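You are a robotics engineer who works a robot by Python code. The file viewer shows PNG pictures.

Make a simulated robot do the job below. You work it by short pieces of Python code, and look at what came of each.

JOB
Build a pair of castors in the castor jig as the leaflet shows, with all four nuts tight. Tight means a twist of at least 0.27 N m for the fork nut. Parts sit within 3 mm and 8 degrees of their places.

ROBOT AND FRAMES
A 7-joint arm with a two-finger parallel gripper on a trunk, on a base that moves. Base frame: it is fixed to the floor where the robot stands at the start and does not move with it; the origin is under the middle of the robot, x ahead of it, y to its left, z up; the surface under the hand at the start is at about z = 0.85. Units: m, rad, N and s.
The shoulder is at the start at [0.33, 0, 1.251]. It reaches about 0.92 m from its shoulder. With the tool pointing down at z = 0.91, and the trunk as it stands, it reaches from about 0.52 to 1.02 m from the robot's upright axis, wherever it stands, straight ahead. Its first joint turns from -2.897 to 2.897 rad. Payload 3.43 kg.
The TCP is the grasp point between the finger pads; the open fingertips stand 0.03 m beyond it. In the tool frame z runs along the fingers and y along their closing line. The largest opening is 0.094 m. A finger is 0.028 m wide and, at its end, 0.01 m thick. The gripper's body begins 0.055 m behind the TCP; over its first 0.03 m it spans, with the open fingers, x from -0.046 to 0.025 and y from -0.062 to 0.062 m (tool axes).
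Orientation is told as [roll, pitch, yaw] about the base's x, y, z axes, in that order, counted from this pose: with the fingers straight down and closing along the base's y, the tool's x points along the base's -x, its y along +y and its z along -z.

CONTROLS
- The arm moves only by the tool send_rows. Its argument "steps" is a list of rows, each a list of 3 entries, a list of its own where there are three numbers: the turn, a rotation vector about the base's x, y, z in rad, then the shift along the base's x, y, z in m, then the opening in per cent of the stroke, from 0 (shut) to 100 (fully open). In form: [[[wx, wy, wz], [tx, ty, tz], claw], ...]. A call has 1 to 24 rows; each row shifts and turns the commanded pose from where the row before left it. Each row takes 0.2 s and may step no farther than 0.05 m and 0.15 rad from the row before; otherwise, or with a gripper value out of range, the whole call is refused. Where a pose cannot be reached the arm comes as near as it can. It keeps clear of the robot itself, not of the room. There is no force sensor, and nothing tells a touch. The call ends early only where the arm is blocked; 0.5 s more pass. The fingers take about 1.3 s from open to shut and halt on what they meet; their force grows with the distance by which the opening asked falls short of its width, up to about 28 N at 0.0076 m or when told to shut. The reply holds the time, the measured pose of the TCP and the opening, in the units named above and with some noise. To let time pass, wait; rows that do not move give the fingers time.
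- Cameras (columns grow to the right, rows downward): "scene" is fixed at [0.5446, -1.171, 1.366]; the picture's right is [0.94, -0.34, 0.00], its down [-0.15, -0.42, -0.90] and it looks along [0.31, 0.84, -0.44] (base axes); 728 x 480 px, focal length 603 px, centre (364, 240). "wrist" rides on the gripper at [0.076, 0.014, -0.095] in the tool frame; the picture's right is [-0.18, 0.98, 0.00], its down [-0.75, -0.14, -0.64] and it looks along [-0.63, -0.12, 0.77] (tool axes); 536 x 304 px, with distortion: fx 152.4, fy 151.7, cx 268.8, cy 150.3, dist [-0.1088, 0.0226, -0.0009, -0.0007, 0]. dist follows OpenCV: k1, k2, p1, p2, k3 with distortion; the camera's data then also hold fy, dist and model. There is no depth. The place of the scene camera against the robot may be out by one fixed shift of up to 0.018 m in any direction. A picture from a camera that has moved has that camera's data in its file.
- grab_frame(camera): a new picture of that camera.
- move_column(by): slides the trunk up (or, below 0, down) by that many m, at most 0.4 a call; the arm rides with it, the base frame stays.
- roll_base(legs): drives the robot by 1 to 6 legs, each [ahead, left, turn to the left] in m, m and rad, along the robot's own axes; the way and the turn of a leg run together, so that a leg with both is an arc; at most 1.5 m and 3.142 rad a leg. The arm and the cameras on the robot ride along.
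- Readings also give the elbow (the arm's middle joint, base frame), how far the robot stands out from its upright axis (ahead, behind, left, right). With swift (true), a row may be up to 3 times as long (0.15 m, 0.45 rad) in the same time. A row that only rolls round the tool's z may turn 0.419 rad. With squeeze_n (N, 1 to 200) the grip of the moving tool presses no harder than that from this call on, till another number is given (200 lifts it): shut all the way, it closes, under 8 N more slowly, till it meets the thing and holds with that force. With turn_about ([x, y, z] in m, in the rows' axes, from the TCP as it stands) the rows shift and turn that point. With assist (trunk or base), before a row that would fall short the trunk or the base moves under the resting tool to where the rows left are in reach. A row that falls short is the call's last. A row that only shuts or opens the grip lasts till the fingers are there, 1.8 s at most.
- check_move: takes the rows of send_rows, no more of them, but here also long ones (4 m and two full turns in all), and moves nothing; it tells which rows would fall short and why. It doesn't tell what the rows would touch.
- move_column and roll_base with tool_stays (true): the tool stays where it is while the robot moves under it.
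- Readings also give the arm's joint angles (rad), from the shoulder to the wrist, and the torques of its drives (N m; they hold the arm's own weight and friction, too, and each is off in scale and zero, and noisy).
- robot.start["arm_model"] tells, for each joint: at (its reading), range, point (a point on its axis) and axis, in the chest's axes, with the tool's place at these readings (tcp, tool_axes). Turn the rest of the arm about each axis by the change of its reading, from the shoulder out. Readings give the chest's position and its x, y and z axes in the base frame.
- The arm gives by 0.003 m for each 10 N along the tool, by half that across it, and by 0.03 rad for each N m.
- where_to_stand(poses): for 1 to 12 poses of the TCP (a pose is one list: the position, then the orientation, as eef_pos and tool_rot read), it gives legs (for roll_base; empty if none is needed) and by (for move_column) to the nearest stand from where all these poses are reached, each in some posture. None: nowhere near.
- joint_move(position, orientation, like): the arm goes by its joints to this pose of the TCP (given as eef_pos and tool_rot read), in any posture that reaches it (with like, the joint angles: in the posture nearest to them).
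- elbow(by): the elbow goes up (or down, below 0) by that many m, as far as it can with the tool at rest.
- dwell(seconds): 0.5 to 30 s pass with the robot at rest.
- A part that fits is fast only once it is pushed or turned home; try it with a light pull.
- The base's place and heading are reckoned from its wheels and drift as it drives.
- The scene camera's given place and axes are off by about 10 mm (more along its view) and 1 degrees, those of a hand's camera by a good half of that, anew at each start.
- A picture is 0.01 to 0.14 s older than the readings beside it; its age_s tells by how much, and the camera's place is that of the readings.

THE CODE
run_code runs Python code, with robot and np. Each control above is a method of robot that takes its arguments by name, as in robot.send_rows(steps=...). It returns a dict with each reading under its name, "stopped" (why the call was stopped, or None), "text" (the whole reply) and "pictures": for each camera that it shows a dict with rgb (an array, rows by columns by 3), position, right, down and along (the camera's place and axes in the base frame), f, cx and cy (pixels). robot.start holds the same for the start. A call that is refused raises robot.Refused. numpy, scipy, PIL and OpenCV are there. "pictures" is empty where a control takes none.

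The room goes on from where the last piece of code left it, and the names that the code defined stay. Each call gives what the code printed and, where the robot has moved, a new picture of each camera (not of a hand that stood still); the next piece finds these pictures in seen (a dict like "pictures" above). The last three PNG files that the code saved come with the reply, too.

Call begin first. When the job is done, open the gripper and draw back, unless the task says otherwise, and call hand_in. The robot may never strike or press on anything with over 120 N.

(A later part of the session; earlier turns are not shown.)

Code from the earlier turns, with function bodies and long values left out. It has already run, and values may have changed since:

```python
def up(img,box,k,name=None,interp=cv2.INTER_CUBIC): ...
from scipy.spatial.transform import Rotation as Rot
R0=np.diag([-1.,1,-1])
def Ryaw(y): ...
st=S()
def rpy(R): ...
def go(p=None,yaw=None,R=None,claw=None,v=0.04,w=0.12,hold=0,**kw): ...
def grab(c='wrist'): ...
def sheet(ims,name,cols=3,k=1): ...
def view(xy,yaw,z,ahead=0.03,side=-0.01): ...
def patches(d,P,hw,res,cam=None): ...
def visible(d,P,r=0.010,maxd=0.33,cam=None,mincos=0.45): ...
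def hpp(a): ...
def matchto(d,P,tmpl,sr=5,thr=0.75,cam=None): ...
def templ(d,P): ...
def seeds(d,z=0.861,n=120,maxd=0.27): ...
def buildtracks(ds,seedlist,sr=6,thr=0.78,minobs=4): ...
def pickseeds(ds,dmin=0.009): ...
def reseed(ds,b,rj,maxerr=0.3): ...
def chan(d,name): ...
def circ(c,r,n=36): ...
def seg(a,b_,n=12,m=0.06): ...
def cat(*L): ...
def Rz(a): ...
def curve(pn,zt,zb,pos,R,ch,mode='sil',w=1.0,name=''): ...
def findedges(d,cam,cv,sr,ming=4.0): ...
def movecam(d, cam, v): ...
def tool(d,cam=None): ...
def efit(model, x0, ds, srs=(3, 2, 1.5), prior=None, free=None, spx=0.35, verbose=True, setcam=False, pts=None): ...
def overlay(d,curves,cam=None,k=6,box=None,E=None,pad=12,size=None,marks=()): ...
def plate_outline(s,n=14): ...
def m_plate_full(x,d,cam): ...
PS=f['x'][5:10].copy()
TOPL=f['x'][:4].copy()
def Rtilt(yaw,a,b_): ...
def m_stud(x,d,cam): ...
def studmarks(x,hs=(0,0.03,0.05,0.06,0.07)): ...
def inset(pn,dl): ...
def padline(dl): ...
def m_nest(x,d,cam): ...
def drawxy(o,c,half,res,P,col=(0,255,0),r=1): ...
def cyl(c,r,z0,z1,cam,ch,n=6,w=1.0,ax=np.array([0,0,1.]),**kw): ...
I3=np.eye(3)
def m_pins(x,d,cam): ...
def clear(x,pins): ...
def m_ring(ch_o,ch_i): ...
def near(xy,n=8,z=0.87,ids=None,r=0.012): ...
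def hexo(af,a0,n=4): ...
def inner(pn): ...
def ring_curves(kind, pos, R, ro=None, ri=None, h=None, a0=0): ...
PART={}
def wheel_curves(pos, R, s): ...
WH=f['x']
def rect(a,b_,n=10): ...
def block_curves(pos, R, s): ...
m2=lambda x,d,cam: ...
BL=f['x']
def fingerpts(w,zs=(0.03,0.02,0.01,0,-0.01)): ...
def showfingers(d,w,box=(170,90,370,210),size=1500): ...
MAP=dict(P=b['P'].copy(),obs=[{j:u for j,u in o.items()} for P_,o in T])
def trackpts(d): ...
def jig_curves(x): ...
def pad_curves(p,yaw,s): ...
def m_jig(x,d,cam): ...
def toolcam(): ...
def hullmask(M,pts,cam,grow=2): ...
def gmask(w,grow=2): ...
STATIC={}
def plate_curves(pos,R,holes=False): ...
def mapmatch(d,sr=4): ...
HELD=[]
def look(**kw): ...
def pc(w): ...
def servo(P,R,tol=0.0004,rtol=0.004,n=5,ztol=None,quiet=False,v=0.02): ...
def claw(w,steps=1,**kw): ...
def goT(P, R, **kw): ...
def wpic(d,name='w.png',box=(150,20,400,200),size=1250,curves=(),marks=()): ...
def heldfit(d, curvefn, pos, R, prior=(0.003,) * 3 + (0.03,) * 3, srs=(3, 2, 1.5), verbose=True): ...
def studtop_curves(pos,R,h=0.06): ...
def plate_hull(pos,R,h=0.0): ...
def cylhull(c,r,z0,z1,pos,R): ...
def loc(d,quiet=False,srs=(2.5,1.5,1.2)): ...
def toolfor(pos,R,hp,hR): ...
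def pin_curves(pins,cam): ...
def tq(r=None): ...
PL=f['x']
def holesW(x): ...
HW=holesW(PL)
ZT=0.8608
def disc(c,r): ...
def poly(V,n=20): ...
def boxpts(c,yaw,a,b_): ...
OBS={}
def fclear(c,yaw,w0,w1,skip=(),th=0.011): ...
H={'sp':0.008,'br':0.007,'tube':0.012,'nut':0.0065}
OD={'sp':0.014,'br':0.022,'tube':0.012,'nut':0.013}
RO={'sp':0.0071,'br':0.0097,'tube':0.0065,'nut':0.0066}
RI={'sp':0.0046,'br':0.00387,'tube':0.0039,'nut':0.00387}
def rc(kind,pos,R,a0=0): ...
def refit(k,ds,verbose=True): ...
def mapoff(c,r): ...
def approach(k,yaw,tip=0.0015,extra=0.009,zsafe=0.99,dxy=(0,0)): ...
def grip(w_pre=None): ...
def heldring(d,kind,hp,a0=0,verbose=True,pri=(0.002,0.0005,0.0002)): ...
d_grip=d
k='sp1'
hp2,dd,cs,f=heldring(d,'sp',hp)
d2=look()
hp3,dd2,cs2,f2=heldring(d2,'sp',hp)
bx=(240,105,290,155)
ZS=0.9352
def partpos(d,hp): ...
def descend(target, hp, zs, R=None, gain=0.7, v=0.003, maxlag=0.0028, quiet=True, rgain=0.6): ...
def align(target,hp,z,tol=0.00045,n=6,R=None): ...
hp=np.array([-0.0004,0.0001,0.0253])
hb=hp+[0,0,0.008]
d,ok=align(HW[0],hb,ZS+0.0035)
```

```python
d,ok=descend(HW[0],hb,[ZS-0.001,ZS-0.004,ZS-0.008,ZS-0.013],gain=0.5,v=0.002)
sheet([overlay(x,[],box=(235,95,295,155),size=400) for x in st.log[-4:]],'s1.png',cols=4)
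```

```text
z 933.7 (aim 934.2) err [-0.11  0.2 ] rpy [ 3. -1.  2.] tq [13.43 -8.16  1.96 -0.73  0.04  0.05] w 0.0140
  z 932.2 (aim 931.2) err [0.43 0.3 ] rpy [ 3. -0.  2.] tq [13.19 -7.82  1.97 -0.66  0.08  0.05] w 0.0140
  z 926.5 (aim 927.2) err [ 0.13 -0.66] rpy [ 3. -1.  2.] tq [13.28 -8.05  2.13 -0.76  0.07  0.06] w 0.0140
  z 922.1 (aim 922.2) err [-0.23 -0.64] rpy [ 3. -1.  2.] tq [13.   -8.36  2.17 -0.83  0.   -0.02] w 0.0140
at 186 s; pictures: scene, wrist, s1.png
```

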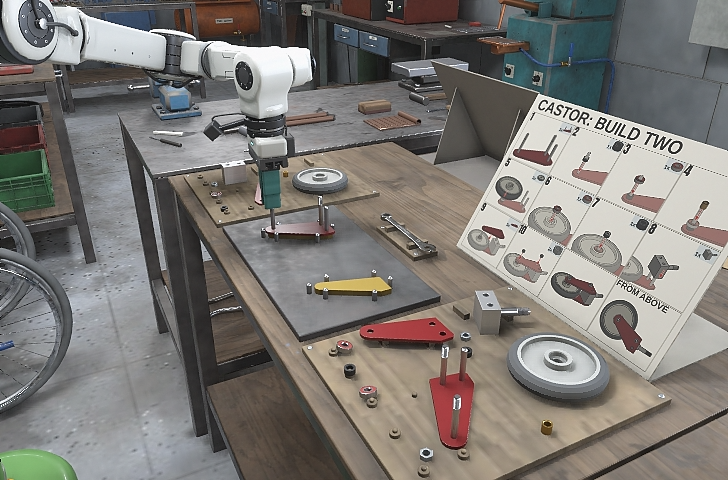

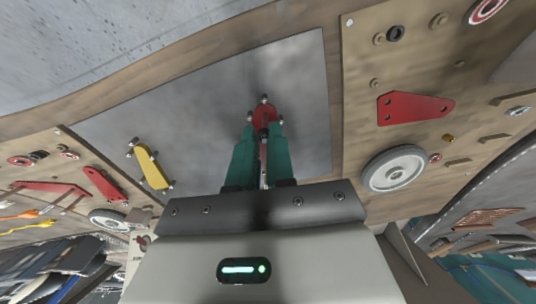

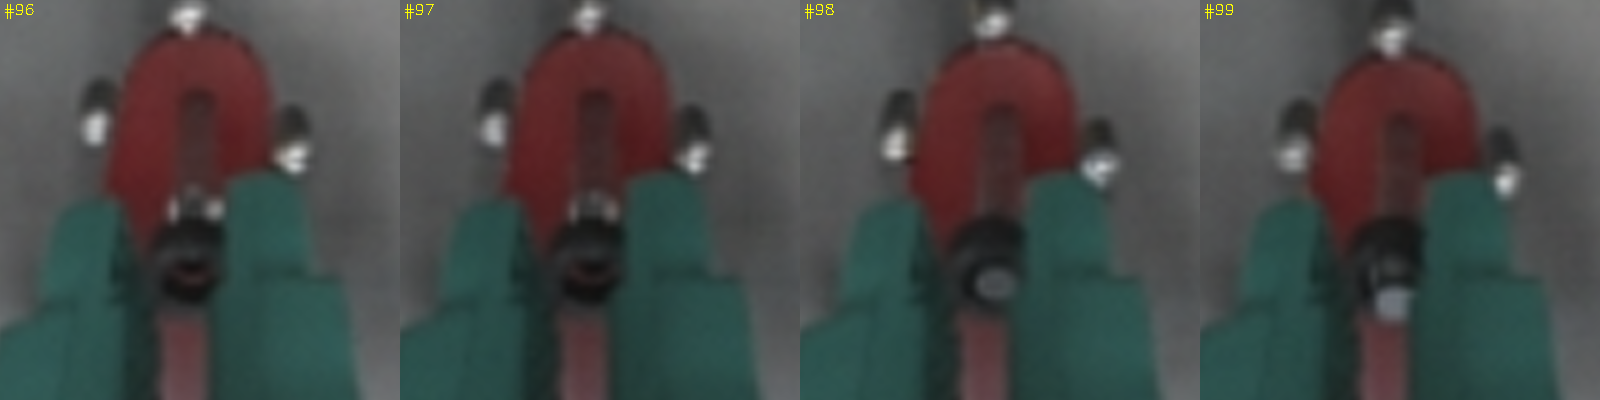

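```python
d,ok=descend(HW[0],hb,[0.912,0.900,0.889,0.8795],gain=0.6,v=0.004)
if ok:
    claw(0.024,2); HELD[:]=[]; d=look(); d1=d
    go(st.p+[0,0,0.085],v=0.012,hold=1); d=look()
    sheet([overlay(x,[],box=(225,70,305,160),size=500) for x in st.log[-3:]],'s1.png',cols=3)
    up(grab('scene')['rgb'],(245,170,345,250),10,'s3.png');
```

```text
z 910.9 (aim 912.0) err [-0.66  0.06] rpy [ 3. -2.  3.] tq [12.98 -7.48  3.28 -0.93 -0.19  0.01] w 0.0140
  z 901.8 (aim 900.0) err [0.18 0.31] rpy [2. 0. 3.] tq [13.31 -7.97  2.54 -0.67 -0.05 -0.01] w 0.0140
  z 888.3 (aim 889.0) err [0.14 0.43] rpy [3. 1. 1.] tq [13.11 -7.88  3.29 -0.67  0.04 -0.03] w 0.0140
  z 879.6 (aim 879.5) err [0.08 0.58] rpy [ 3. -2.  2.] tq [12.8  -7.79  3.38 -0.72 -0.01  0.05] w 0.0140
#104 true [ 737.95 -170.07  912.75] rpy [ 3.1 -1.4  1.5] | true-cmd [-1.29  0.43 -0.14] [-2.8 -2.3 -7.1] | true-read [ 0.84 -0.09 -0.23] | pts 26 n 443 med 0.20 sd [0.07 0.1  0.07] w 0.0236
#105 true [ 738.5  -170.44  997.53] rpy [ 0.3 -2.   2.4] | true-cmd [-0.73  0.06 -0.36] [-5.6 -2.9 -6.2] | true-read [ 0.18  0.17 -1.47] | pts 30 n 585 med 0.18 sd [0.11 0.09 0.1 ] w 0.0236
at 193 s; pictures: scene, wrist, s1.png, s3.png
```

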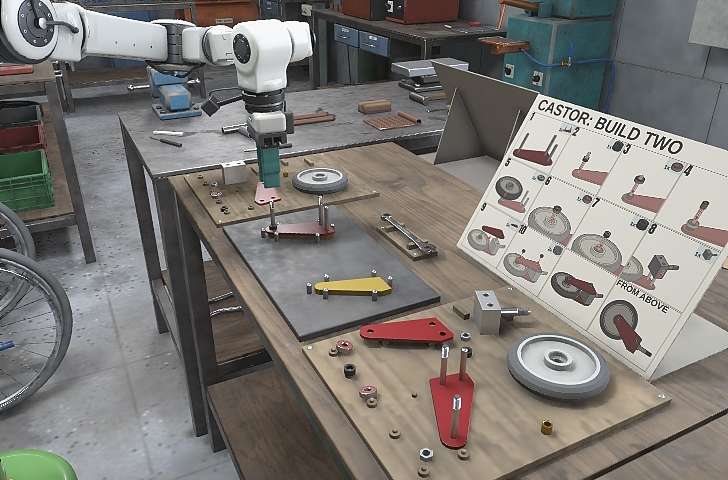

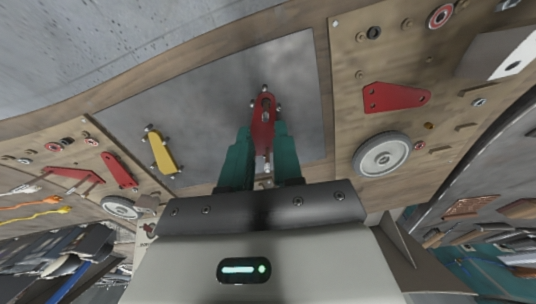

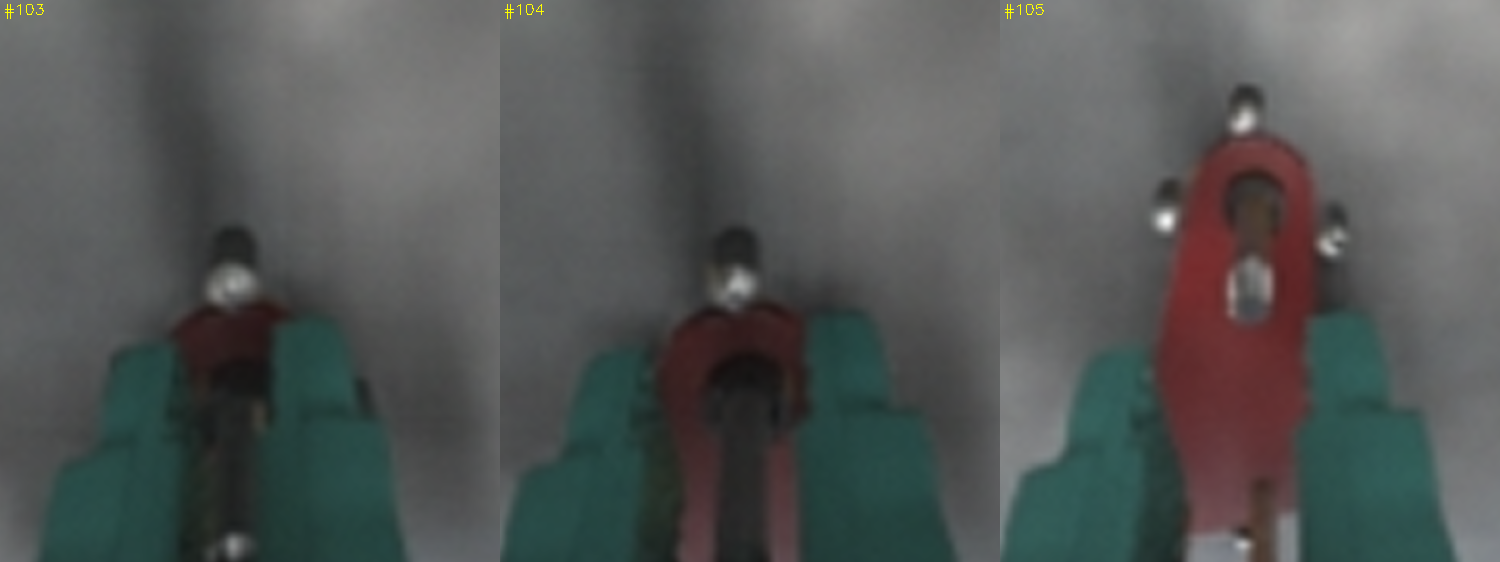

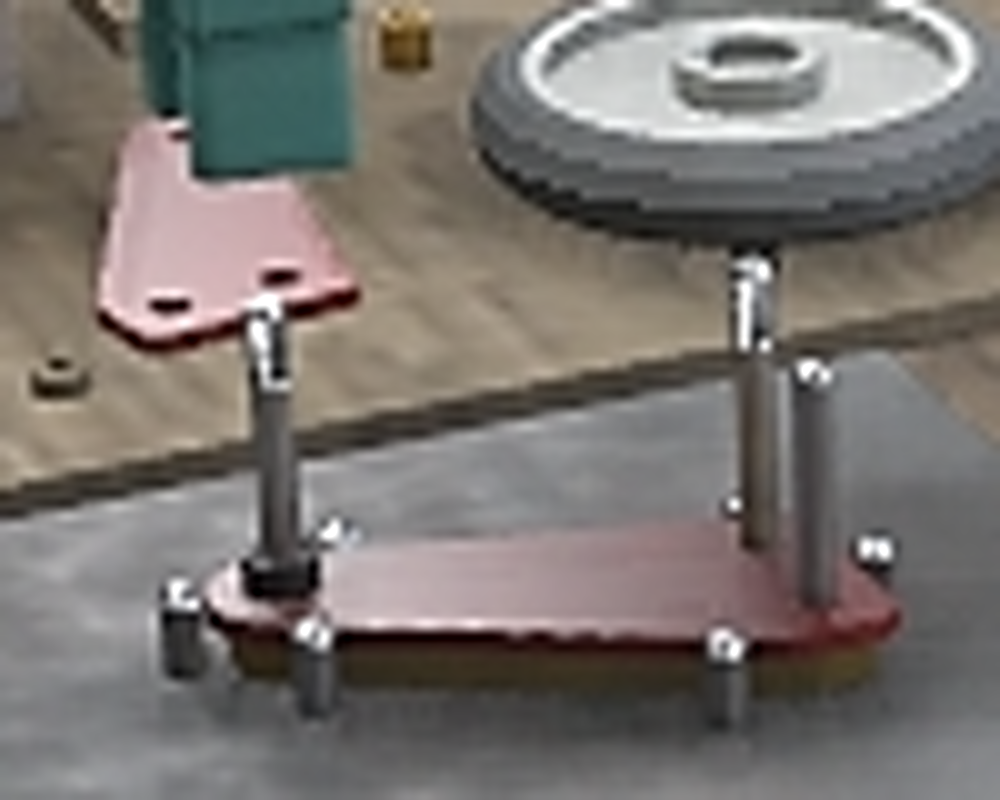

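```python
CUR=dict(name='plateL',x=PL.copy())
def replate(views=(((0.03,-0.01),0.11,0.985),((0.03,-0.01),0.8,0.985)),show_=False):
    x=CUR['x']; STATIC.pop(CUR['name'],None); dd=[]
    if st.p[2]<0.98: go([st.p[0],st.p[1],0.985],v=0.02)
    go(claw=100)
    for o,y,z in views: dd.append(loc(view(x[:2]+o,y,z,ahead=0.02),quiet=True))
    f=efit(lambda x_,d,cam:plate_curves(x_[:3],Rz(x_[3])),x,dd,free=(0.0003,0.0001),prior=[0.01,0.01,0,0.1],verbose=False)
    print('plate moved',((holesW(f['x'])-holesW(x))*1e3).round(2).tolist()); CUR['x']=f['x']; STATIC[CUR['name']]=plate_curves(f['x'][:3],Rz(f['x'][3]))
    return holesW(f['x']),dd
def approach(k,yaw,tip=0.0015,extra=0.009,zsafe=0.99,dxy=(0,0)):
    kind=k.rstrip('0123456789R'); c=PART[k][:2]+np.array(dxy); R=Ryaw(yaw); zf=ZT+tip+0.03
    if st.p[2]<zsafe-0.003: go([st.p[0],st.p[1],zsafe],v=0.02)
    goT([c[0],c[1],zsafe],R,claw=pc(OD[kind]+extra)); goT([c[0],c[1],zf+0.04],R,v=0.02,hold=1); d=look(quiet=True)
    d,ok=descend(c,np.zeros(3),[zf+0.025,zf+0.014],R=R,gain=0.9,v=0.008,rgain=0.9)
    x=refit(k,st.log[-2:])
    if np.linalg.norm(x[:2]-PART[k][:2])>0.0012: print('PART MOVED?'); return d,False
    STATIC.pop(k,None)
    d,ok=descend(c,np.zeros(3),[zf+0.007,zf+0.003,zf],R=R,gain=0.6,v=0.004,maxlag=0.0025)
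    return d,ok
def takeup(k,lift=0.02):
    kind=k.rstrip('0123456789R')
    w=grip(OD[kind]+0.003+(0.0 if st.claw>pc(OD[kind]+0.0065) else -0.002)); d=look(quiet=True); dg=d
    hp=d['R'].T@(np.r_[PART[k][:2],ZT+H[kind]]-d['P']); print('width',w,'expected',hp*1e3); hp[1]=0.0001
    mapoff(PART[k],OD[kind]/2+0.009); OBS.pop(k,None); STATIC.pop(k,None)
    HELD[:]=[cylhull((0,0),OD[kind]/2,-H[kind],0,hp,R0)]
    go(st.p+[0,0,lift],v=0.008,hold=1); d=look(quiet=True)
    hp2,dd,cs,f=heldring(d,kind,hp,a0=np.pi/2); print('held',hp2*1e3,'w',d['read']['gripper_width'])
    bx=(238,105,292,159)
    sheet([overlay(st.log[-3],[],box=bx,size=500),overlay(dg,[],box=bx,size=500),overlay(dd,cs,box=bx,size=500)],'s1.png')
    return hp,hp2
HW,dd=replate()
d,ok=approach('br2',1.5,tip=0.0015)
if ok: hp,hp2=takeup('br2')
```

```text
plate moved [[0.09, -0.17], [0.2, 0.57], [0.42, 0.6]]
  z 917.8 (aim 917.3) err [ 0.5  -0.21] rpy [  -0.    5. 1503.] tq [19.35 -8.26  3.29 -0.68  0.   -0.05] w 0.0312
  z 906.7 (aim 906.3) err [-0.35 -0.37] rpy [  -3.   -3. 1504.] tq [18.66 -7.98  2.91 -0.68  0.08  0.04] w 0.0312
  refit br2 [888.56 136.79] moved [0.1  0.11] ang 0.0
  z 898.2 (aim 899.3) err [-0.   -0.25] rpy [  -4.   -2. 1502.] tq [18.65 -7.94  3.55 -0.7   0.06  0.01] w 0.0312
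  z 895.5 (aim 895.3) err [-0.45 -0.8 ] rpy [   1.   -4. 1504.] tq [19.4  -7.96  2.83 -0.69 -0.12  0.03] w 0.0312
  z 893.3 (aim 892.3) err [-0.26 -0.61] rpy [   4.   -5. 1502.] tq [18.68 -8.16  3.02 -0.74  0.03  0.03] w 0.0312
width 0.0209 expected [-0.1784  0.0613 24.3805]
n 24 med|r| 0.23 x [ 0.18 -0.32  0.01  0.  ] sd [0.23 0.21 0.2  0.  ]
held [-0.0029 -0.222  24.3923] w 0.0209
at 208 s; pictures: scene, wrist, s1.png
```

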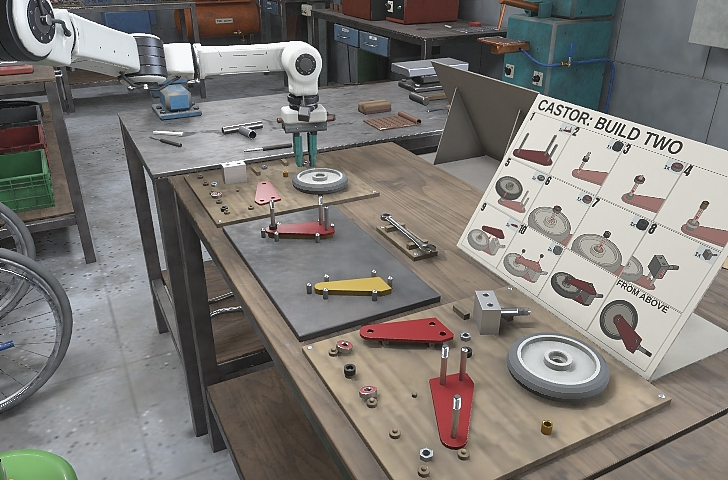

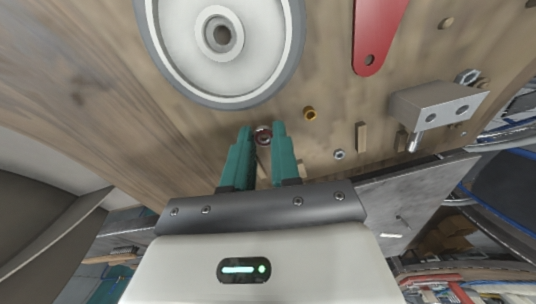

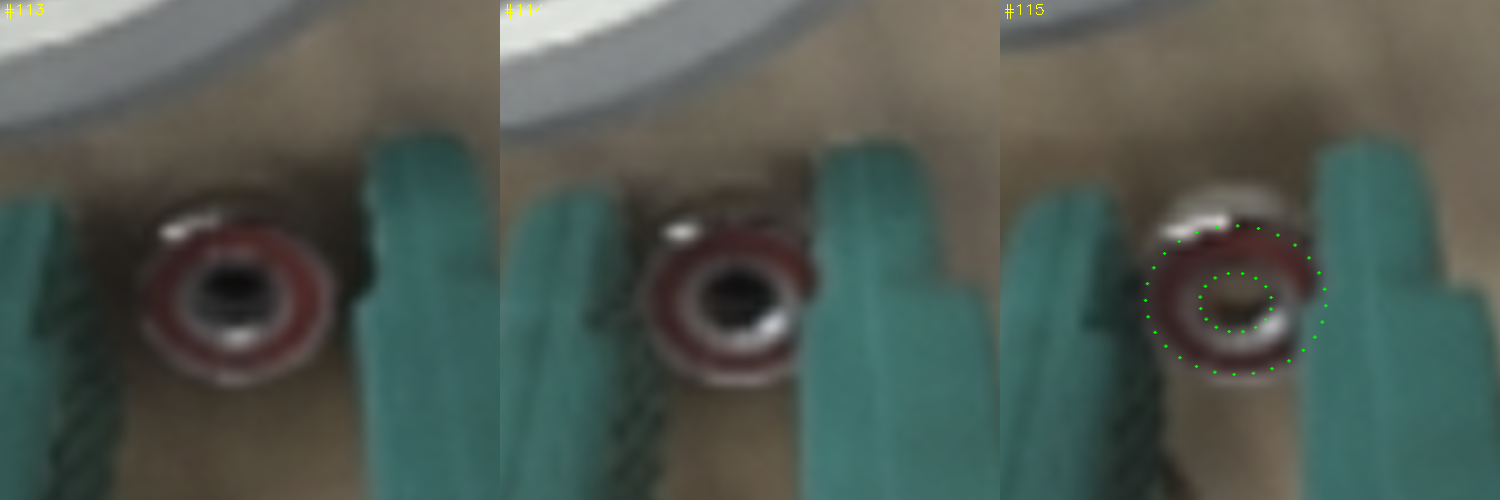

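```python
def thread(target,hb,yaw=0.0,zs=None,deep=0.012):
    zs=zs or ZS; R=Ryaw(yaw)
    go([st.p[0],st.p[1],1.0],v=0.02); P=np.r_[target[:2],1.0]-R@np.r_[hb[:2],0]
    goT(P,R,v=0.03,hold=1); d=look(quiet=True)
    d,ok=descend(target,hb,[zs+0.016,zs+0.009,zs+0.004],R=R,v=0.006,gain=0.9,rgain=0.8)
    d,ok=align(target,hb,zs+0.003); print('aligned',ok)
    if not ok: return d,False
    d,ok=descend(target,hb,[zs-0.001,zs-0.004,zs-0.008,zs-deep],gain=0.5,v=0.002)
    sheet([overlay(x,[],box=(235,95,295,155),size=320) for x in st.log[-5:]],'s1.png',cols=5)
    return d,ok
hp=np.array([-0.0001,0.0,0.0244]); hb=hp+[0,0,0.007]
d,ok=thread(HW[0],hb)
```

```text
z 950.8 (aim 951.2) err [-0.12 -0.64] rpy [-3.  1. -1.] tq [13.53 -8.25  1.75 -0.76 -0.11 -0.01] w 0.0209
  z 943.2 (aim 944.2) err [0.22 0.5 ] rpy [-3.  0. -1.] tq [13.4  -8.34  1.84 -0.74 -0.12 -0.02] w 0.0209
  z 940.5 (aim 939.2) err [-0.49  0.47] rpy [-3.  1. -1.] tq [13.31 -7.97  1.94 -0.69  0.04  0.04] w 0.0209
  z 937.9 (aim 938.2) err [-1.12  1.18] rpy [-3.  1. -1.] tq [13.21 -8.02  1.97 -0.7   0.01  0.03] w 0.0209
  z 937.8 (aim 938.2) err [-0.46 -0.36] rpy [-3.  1. -2.] tq [13.93 -8.1   2.28 -0.73 -0.03  0.02] w 0.0209
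  z 937.9 (aim 938.2) err [-0.33 -0.2 ] rpy [-2.  1. -1.] tq [13.62 -8.1   2.23 -0.76 -0.02  0.02] w 0.0209
aligned True
  z 934.5 (aim 934.2) err [ 1.11 -0.63] rpy [-2.  1. -1.] tq [13.41 -7.93  2.48 -0.71  0.04 -0.03] w 0.0209
  z 931.7 (aim 931.2) err [0.46 0.63] rpy [-3.  1. -1.] tq [13.39 -7.91  2.63 -0.71  0.02 -0.01] w 0.0209
  z 927.2 (aim 927.2) err [-0.43 -0.26] rpy [-3.  0. -1.] tq [12.96 -7.72  2.16 -0.75  0.09  0.05] w 0.0209
  z 922.8 (aim 923.2) err [ 0.87 -0.19] rpy [-3.  0. -1.] tq [13.22 -7.87  2.18 -0.67  0.06  0.04] w 0.0209
at 221 s; pictures: scene, wrist, s1.png
```

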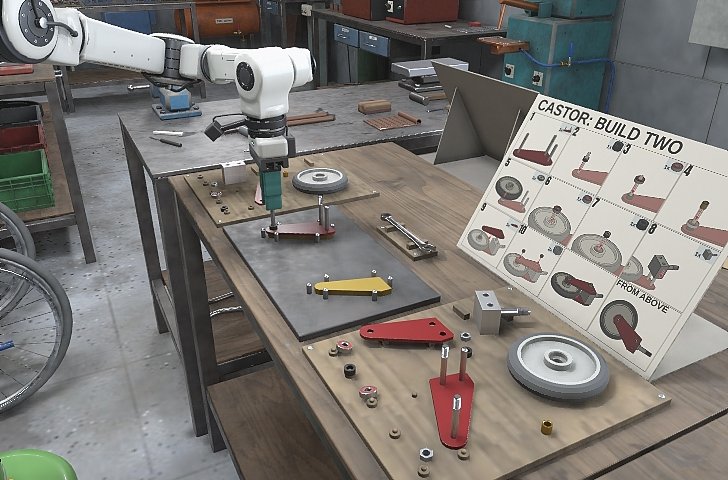

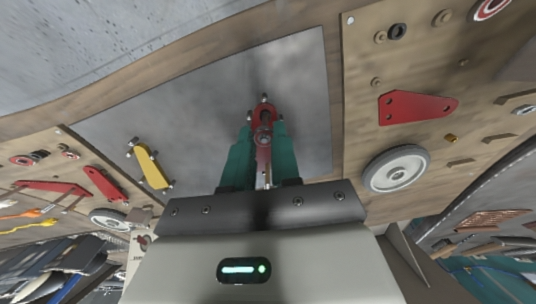

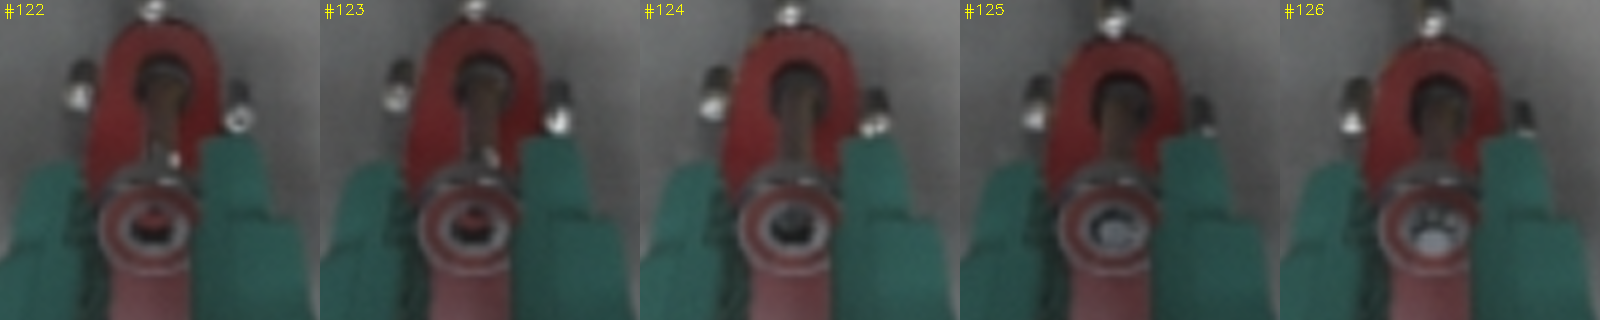

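```python
def finish(target,hb,zseat,wopen,name='s2.png'):
    z0=partpos(st.log[-1],hb)[2]; n=max(1,int(np.ceil((z0-zseat)/0.011))); zs=list(np.linspace(z0,zseat+0.003,n+1)[1:])+[zseat+0.0005]
    d,ok=descend(target,hb,zs,gain=0.5,v=0.004)
    if not ok: return d,False
    claw(wopen,2); HELD[:]=[]; d=look(quiet=True)
    go([st.p[0],st.p[1],0.99],v=0.012,hold=1); d=look(quiet=True)
    ims=[overlay(x,[],box=(225,70,305,160),size=400) for x in st.log[-3:]]
    sheet(ims+[up(grab('scene')['rgb'],CUR.get('sbox',(245,175,345,250)),6)],name,cols=2)
    return d,True
d,ok=finish(HW[0],hb,0.885,0.031)
if ok:
    HW,dd=replate()
    d,ok=approach('tube',0.0,tip=0.003)
    if ok: hp,hp2=takeup('tube')
```

```text
z 913.1 (aim 914.1) err [0.51 0.52] rpy [-3.  1. -1.] tq [13.21 -7.91  2.87 -0.7   0.02  0.02] w 0.0209
  z 906.5 (aim 905.4) err [ 0.34 -0.31] rpy [-2.  1. -1.] tq [13.2  -7.89  2.71 -0.71  0.05  0.03] w 0.0209
  z 897.0 (aim 896.7) err [-0.   -0.16] rpy [-3. -0. -1.] tq [13.07 -7.83  3.51 -0.81  0.02  0.01] w 0.0209
  z 887.7 (aim 888.0) err [ 0.1  -0.33] rpy [-3.  1. -1.] tq [13.14 -7.88  3.   -0.69  0.03  0.03] w 0.0209
  z 885.6 (aim 885.5) err [0.38 0.04] rpy [-2.  0. -1.] tq [12.74 -7.61  2.82 -0.8   0.03  0.03] w 0.0209
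plate moved [[0.01, -0.2], [0.04, -0.05], [0.08, -0.04]]
  z 918.5 (aim 918.8) err [0.38 0.09] rpy [ 1.  2. -3.] tq [17.8  -8.57  2.05 -0.68 -0.01  0.  ] w 0.0207
  z 908.7 (aim 907.8) err [0.02 0.39] rpy [ 0.  3. -4.] tq [17.53 -8.52  1.91 -0.67  0.05  0.05] w 0.0207
  refit tube [837.33 132.23] moved [-0.29  0.13] ang 0.0
  z 900.9 (aim 900.8) err [0.68 0.64] rpy [ 2.  1. -3.] tq [17.6  -8.88  1.89 -0.73  0.01  0.03] w 0.0207
  z 896.6 (aim 896.8) err [0.   0.69] rpy [ 2.  1. -3.] tq [18.2  -8.75  2.31 -0.76 -0.11  0.01] w 0.0207
  z 894.3 (aim 893.8) err [0.17 0.4 ] rpy [ 2.  1. -3.] tq [17.65 -8.44  2.53 -0.69  0.03 -0.03] w 0.0207
width 0.0108 expected [-0.4717 -0.7232 20.8144]
n 5 med|r| 0.14 x [-0.82  0.03 -0.    0.  ] sd [0.37 0.49 0.2  0.  ]
held [-1.2961  0.1292 20.8102] w 0.0108
at 243 s; pictures: scene, wrist, s2.png, s1.png
```

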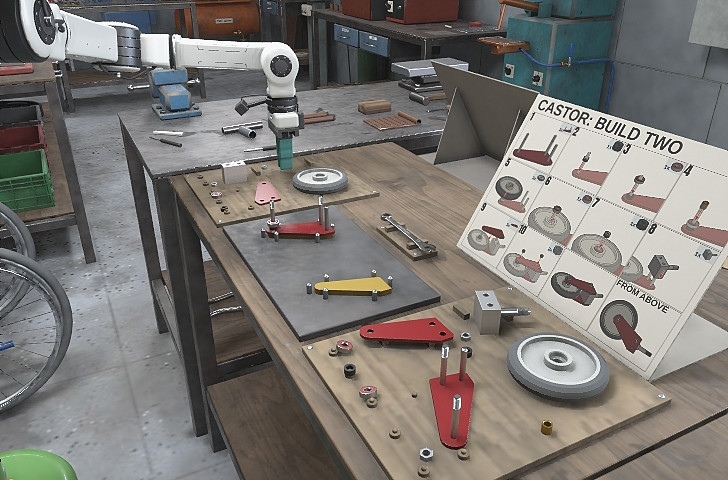

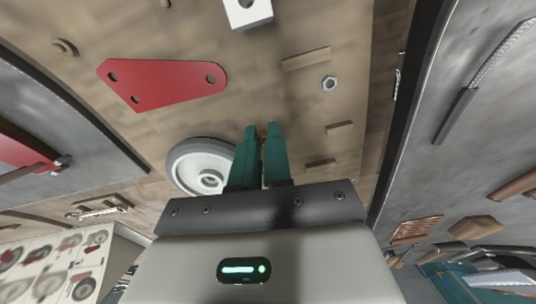

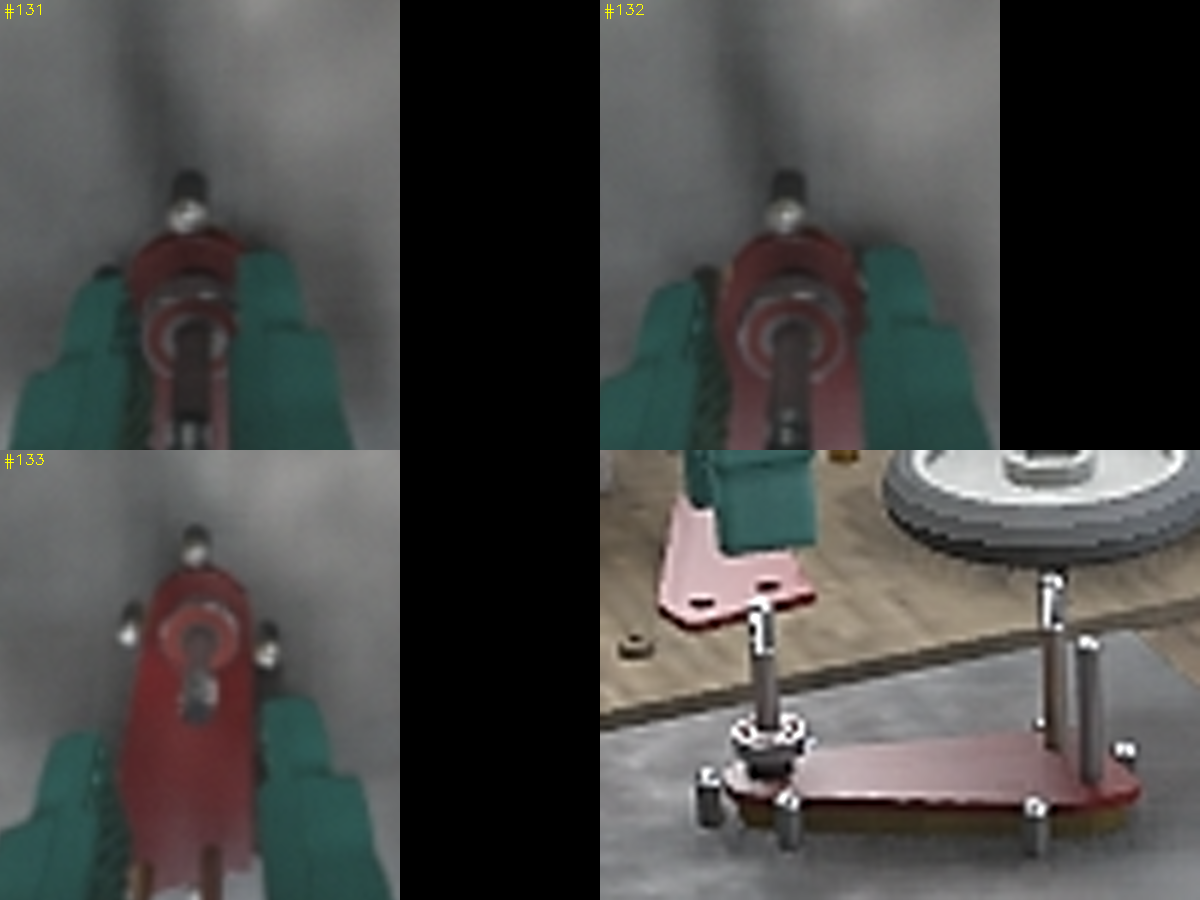

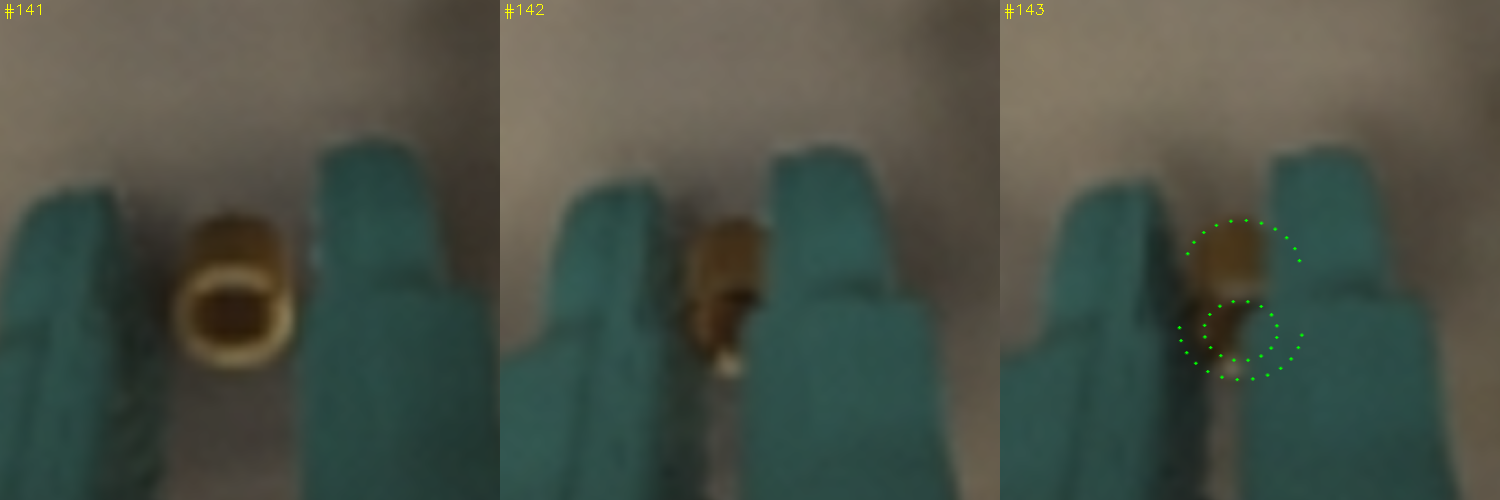

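```python
hp=np.array([-0.0007,0.0,0.0208]); hb=hp+[0,0,0.012]
d,ok=thread(HW[0],hb,deep=0.015)
```

```text
z 950.8 (aim 951.2) err [ 1.32 -0.61] rpy [ 3.  0. -3.] tq [13.33 -7.89  2.23 -0.67  0.07 -0.01] w 0.0108
  z 945.0 (aim 944.2) err [0.91 0.73] rpy [ 2.  0. -3.] tq [13.67 -8.08  1.88 -0.7   0.02  0.02] w 0.0108
  z 938.0 (aim 939.2) err [0.51 0.1 ] rpy [ 3.  0. -3.] tq [13.21 -7.97  2.52 -0.7   0.07  0.05] w 0.0108
  z 938.3 (aim 938.2) err [-0.23  0.23] rpy [ 3.  0. -3.] tq [13.68 -8.25  2.35 -0.73 -0.1  -0.02] w 0.0108
aligned True
  z 935.5 (aim 934.2) err [-0.82  0.56] rpy [ 3.  1. -2.] tq [13.15 -7.87  2.05 -0.7   0.02  0.04] w 0.0108
  z 930.7 (aim 931.2) err [0.25 0.52] rpy [ 3.  0. -2.] tq [13.27 -7.93  2.37 -0.69  0.04  0.03] w 0.0108
  z 926.9 (aim 927.2) err [ 0.22 -0.19] rpy [ 3.  0. -3.] tq [13.07 -7.76  2.14 -0.67  0.04  0.05] w 0.0108
  z 920.0 (aim 920.2) err [-0.07 -0.12] rpy [ 4.  0. -3.] tq [13.09 -7.87  2.34 -0.66  0.14  0.  ] w 0.0108
at 254 s; pictures: scene, wrist, s1.png
```

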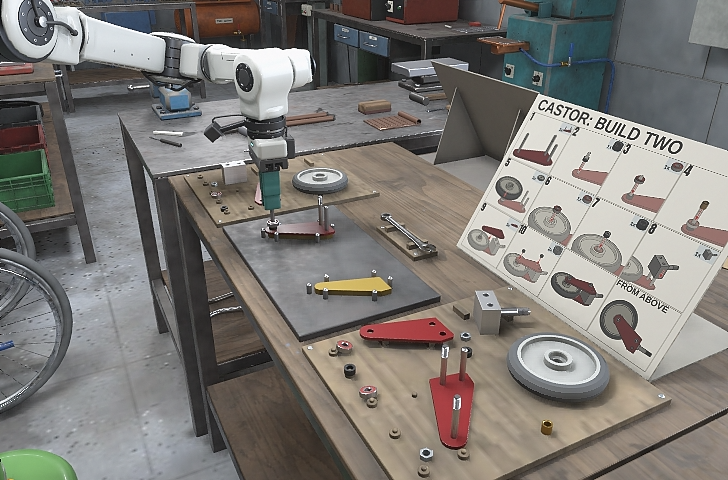

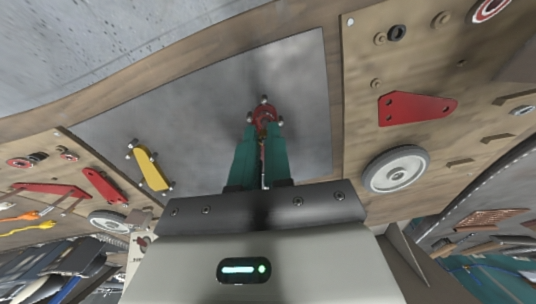

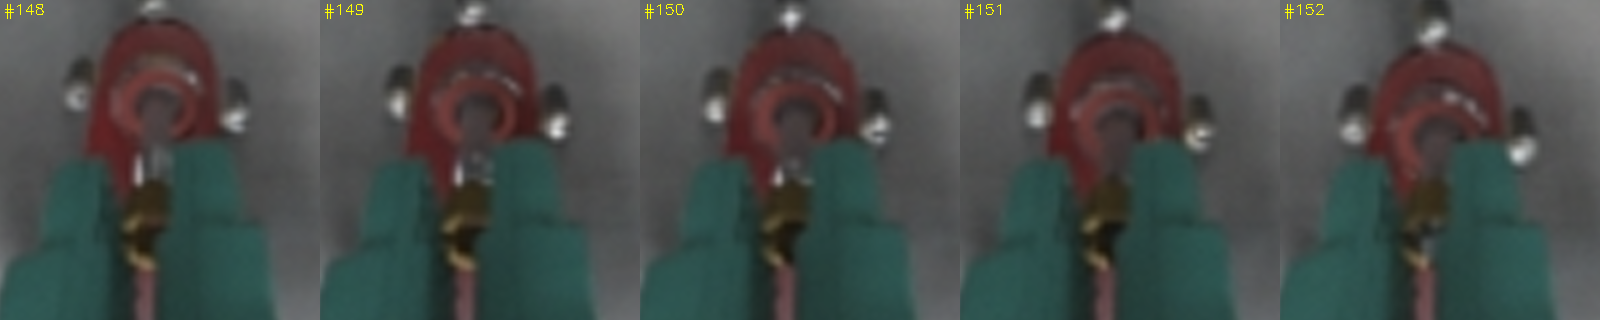

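```python
d,ok=finish(HW[0],hb,0.892,0.022)
HW,dd=replate()
dW2=[st.log[i] for i in (19,13,11,3,28,62,63,64,66)]
m=lambda x,d,cam:[curve(circ((0,0),x[0],40),0,0,WH[:3],I3,'L','near'),curve(circ((0,0),x[0],40),x[1],x[1],WH[:3],I3,'D','near')]
f=efit(m,[0.016,-0.008],dW2,srs=(1.5,1,1))
sheet([overlay(d,m(f['x'],d,None),size=400,pad=8) for d in dW2[:8]],'s1.png',cols=4)
```

```text
z 912.7 (aim 911.7) err [-0.41 -0.48] rpy [ 3. -2. -2.] tq [12.71 -7.61  3.08 -0.79  0.11  0.03] w 0.0108
  z 903.4 (aim 903.3) err [ 0.62 -0.33] rpy [ 4.  2. -2.] tq [12.92 -8.05  2.68 -0.78  0.11  0.04] w 0.0108
  z 894.1 (aim 895.0) err [-0.22  0.13] rpy [ 2.  0. -3.] tq [12.91 -7.45  3.43 -0.9  -0.08  0.01] w 0.0108
  z 892.3 (aim 892.5) err [-0.2   0.03] rpy [ 4. -0. -2.] tq [12.   -6.95  3.33 -0.92  0.26  0.03] w 0.0108
plate moved [[-0.35, 0.11], [-0.34, 0.15], [-0.33, 0.15]]
n 333 med|r| 0.11 x [16.9 -8.5] sd [0.04 0.09]
at 264 s; pictures: scene, wrist, s2.png, s1.png
```

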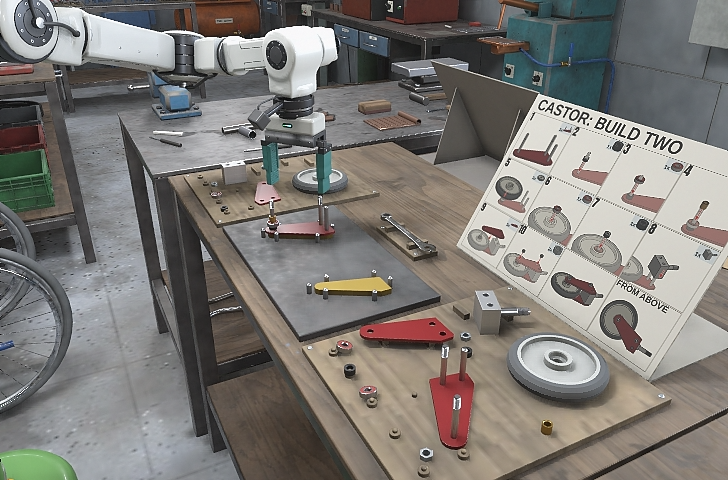

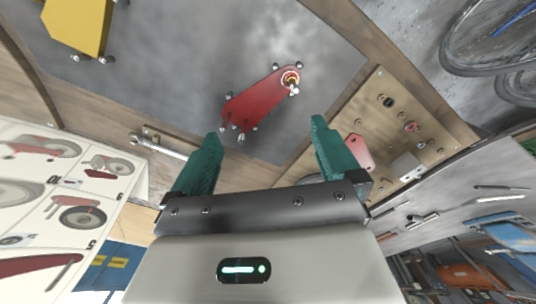

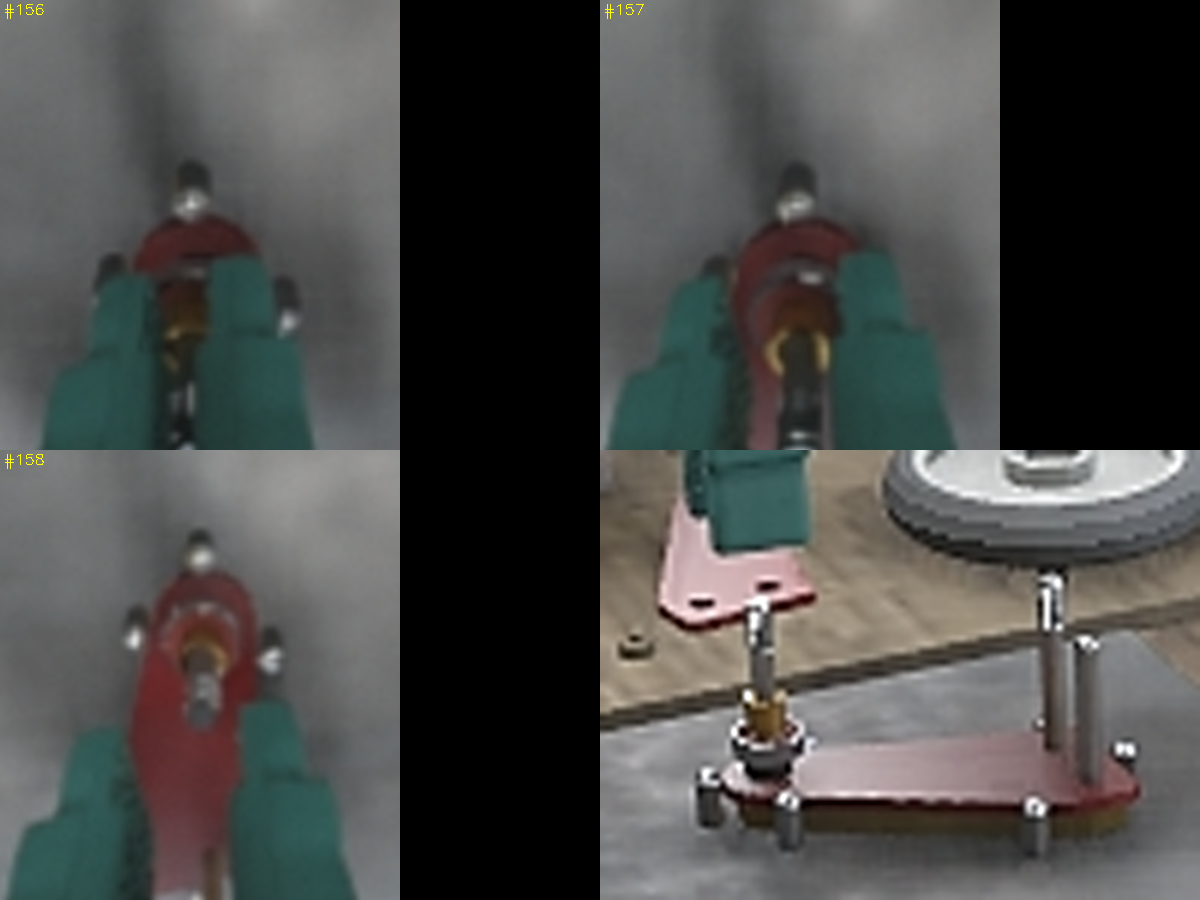

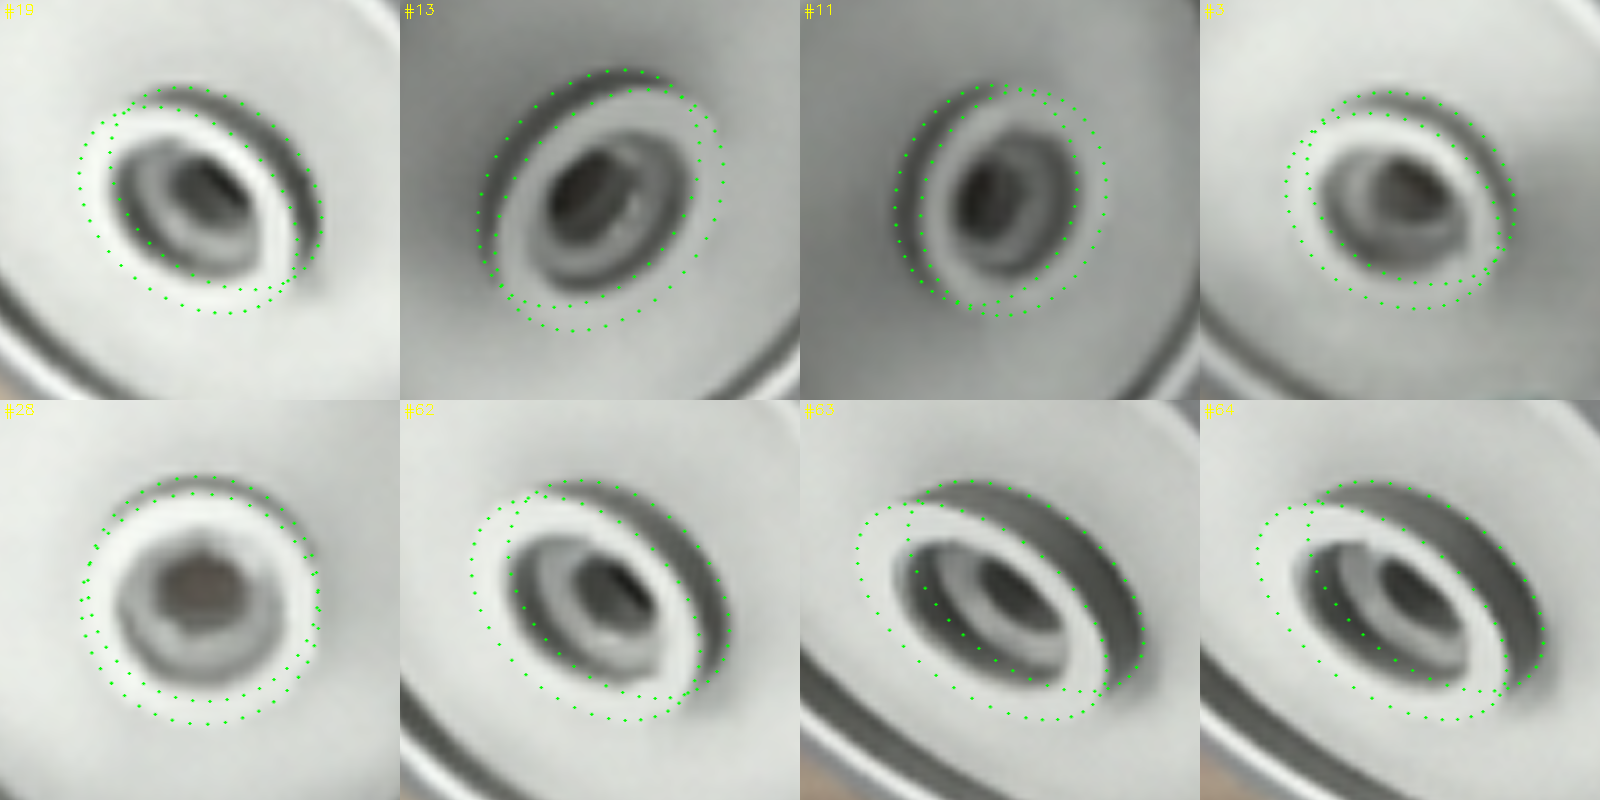

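```python
WS=WH[3:7]
def approach_at(c,yaw,zf,w,zsafe=0.99,pre=(0.025,0.014),fin=(0.007,0.003,0)):
    R=Ryaw(yaw)
    if st.p[2]<zsafe-0.003: go([st.p[0],st.p[1],zsafe],v=0.02)
    goT([c[0],c[1],zsafe],R,claw=pc(w)); goT([c[0],c[1],min(zsafe,zf+pre[0]+0.015)],R,v=0.02,hold=1); d=look(quiet=True)
    d,ok=descend(c,np.zeros(3),[zf+a for a in pre],R=R,gain=0.9,v=0.008,rgain=0.9)
    if ok and fin: d,ok=descend(c,np.zeros(3),[zf+a for a in fin],R=R,gain=0.6,v=0.004,maxlag=0.0025)
    return d,ok
def pickwheel(WH,name,yaw=0.0):
    d,ok=approach_at(WH[:2],yaw,WH[2]-0.007+0.03,0.044)
    if not ok: return
    w=grip(0.037); STATIC.pop(name); OBS.pop('wheel',None); mapoff(WH,0.072); d=look(quiet=True); dg=d
    hp=d['R'].T@(WH[:3]-d['P']); hR=d['R'].T; print('width',w,'expected',hp*1e3)
    fn=lambda p,R:wheel_curves(p,R,WS)
    hp1,hR1,dd1,cs1=heldfit(d,fn,hp,hR,prior=(0.002,0.002,0.0003,0.003,0.003,0)); print('gripped',hp1*1e3,(R0@hR1)[:,2]*1e3)
    HELD[:]=[cylhull((0,0),0.059,-0.024,0,hp,hR)]
    go(st.p+[0,0,0.015],v=0.005,hold=2); d=look(quiet=True)
    hp2,hR2,dd,cs=heldfit(d,fn,hp1,hR1,prior=(0.0005,0.0005,0.0005,0.03,0.03,0)); print('lifted',hp2*1e3,(R0@hR2)[:,2]*1e3,tq())
    bx=(180,50,350,200)
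    sheet([overlay(dd1,cs1,box=bx,size=750),overlay(dd,cs,box=bx,size=750)],'s1.png',cols=2)
    return hp1,hR1,hp2,hR2
res=pickwheel(WH,'wheelL')
```

```text
z 933.4 (aim 934.8) err [1.78 0.15] rpy [ 4. -1. -3.] tq [17.94 -8.66  1.58 -0.63  0.06  0.04] w 0.0437
  z 923.6 (aim 923.8) err [0.03 0.32] rpy [ 4. -1. -3.] tq [18.01 -8.52  1.83 -0.64  0.03  0.06] w 0.0437
  z 916.7 (aim 916.8) err [0.01 1.  ] rpy [-4.  2. -3.] tq [18.04 -8.35  2.45 -0.66 -0.07 -0.02] w 0.0437
  z 912.6 (aim 912.8) err [-0.57 -0.12] rpy [-5.  2. -3.] tq [17.99 -8.58  2.01 -0.67  0.02  0.04] w 0.0437
  z 910.5 (aim 909.8) err [-0.25  0.14] rpy [ 2.  0. -2.] tq [18.3  -8.66  2.51 -0.67  0.03 -0.03] w 0.0437
width 0.0329 expected [ 0.1501 -0.1648 22.2552]
n 74 med|r| 0.11 x [ 0.31  0.24 -0.04  0.7  -0.55  0.  ] sd [0.08 0.07 0.17 2.73 2.51 0.  ]
gripped [ 0.4559  0.0704 22.2145] [  0.4561   4.9509 999.9876]
n 74 med|r| 0.11 x [-0.01  0.01 -0.01  3.38 -1.7   0.  ] sd [0.09 0.08 0.2  6.46 4.59 0.  ]
lifted [ 0.4433  0.0763 22.2082] [ -1.243    8.3305 999.9645] [ 0.23 19.25 -9.46  2.52 -0.84 -0.06  0.01]
at 274 s; pictures: scene, wrist, s1.png
```

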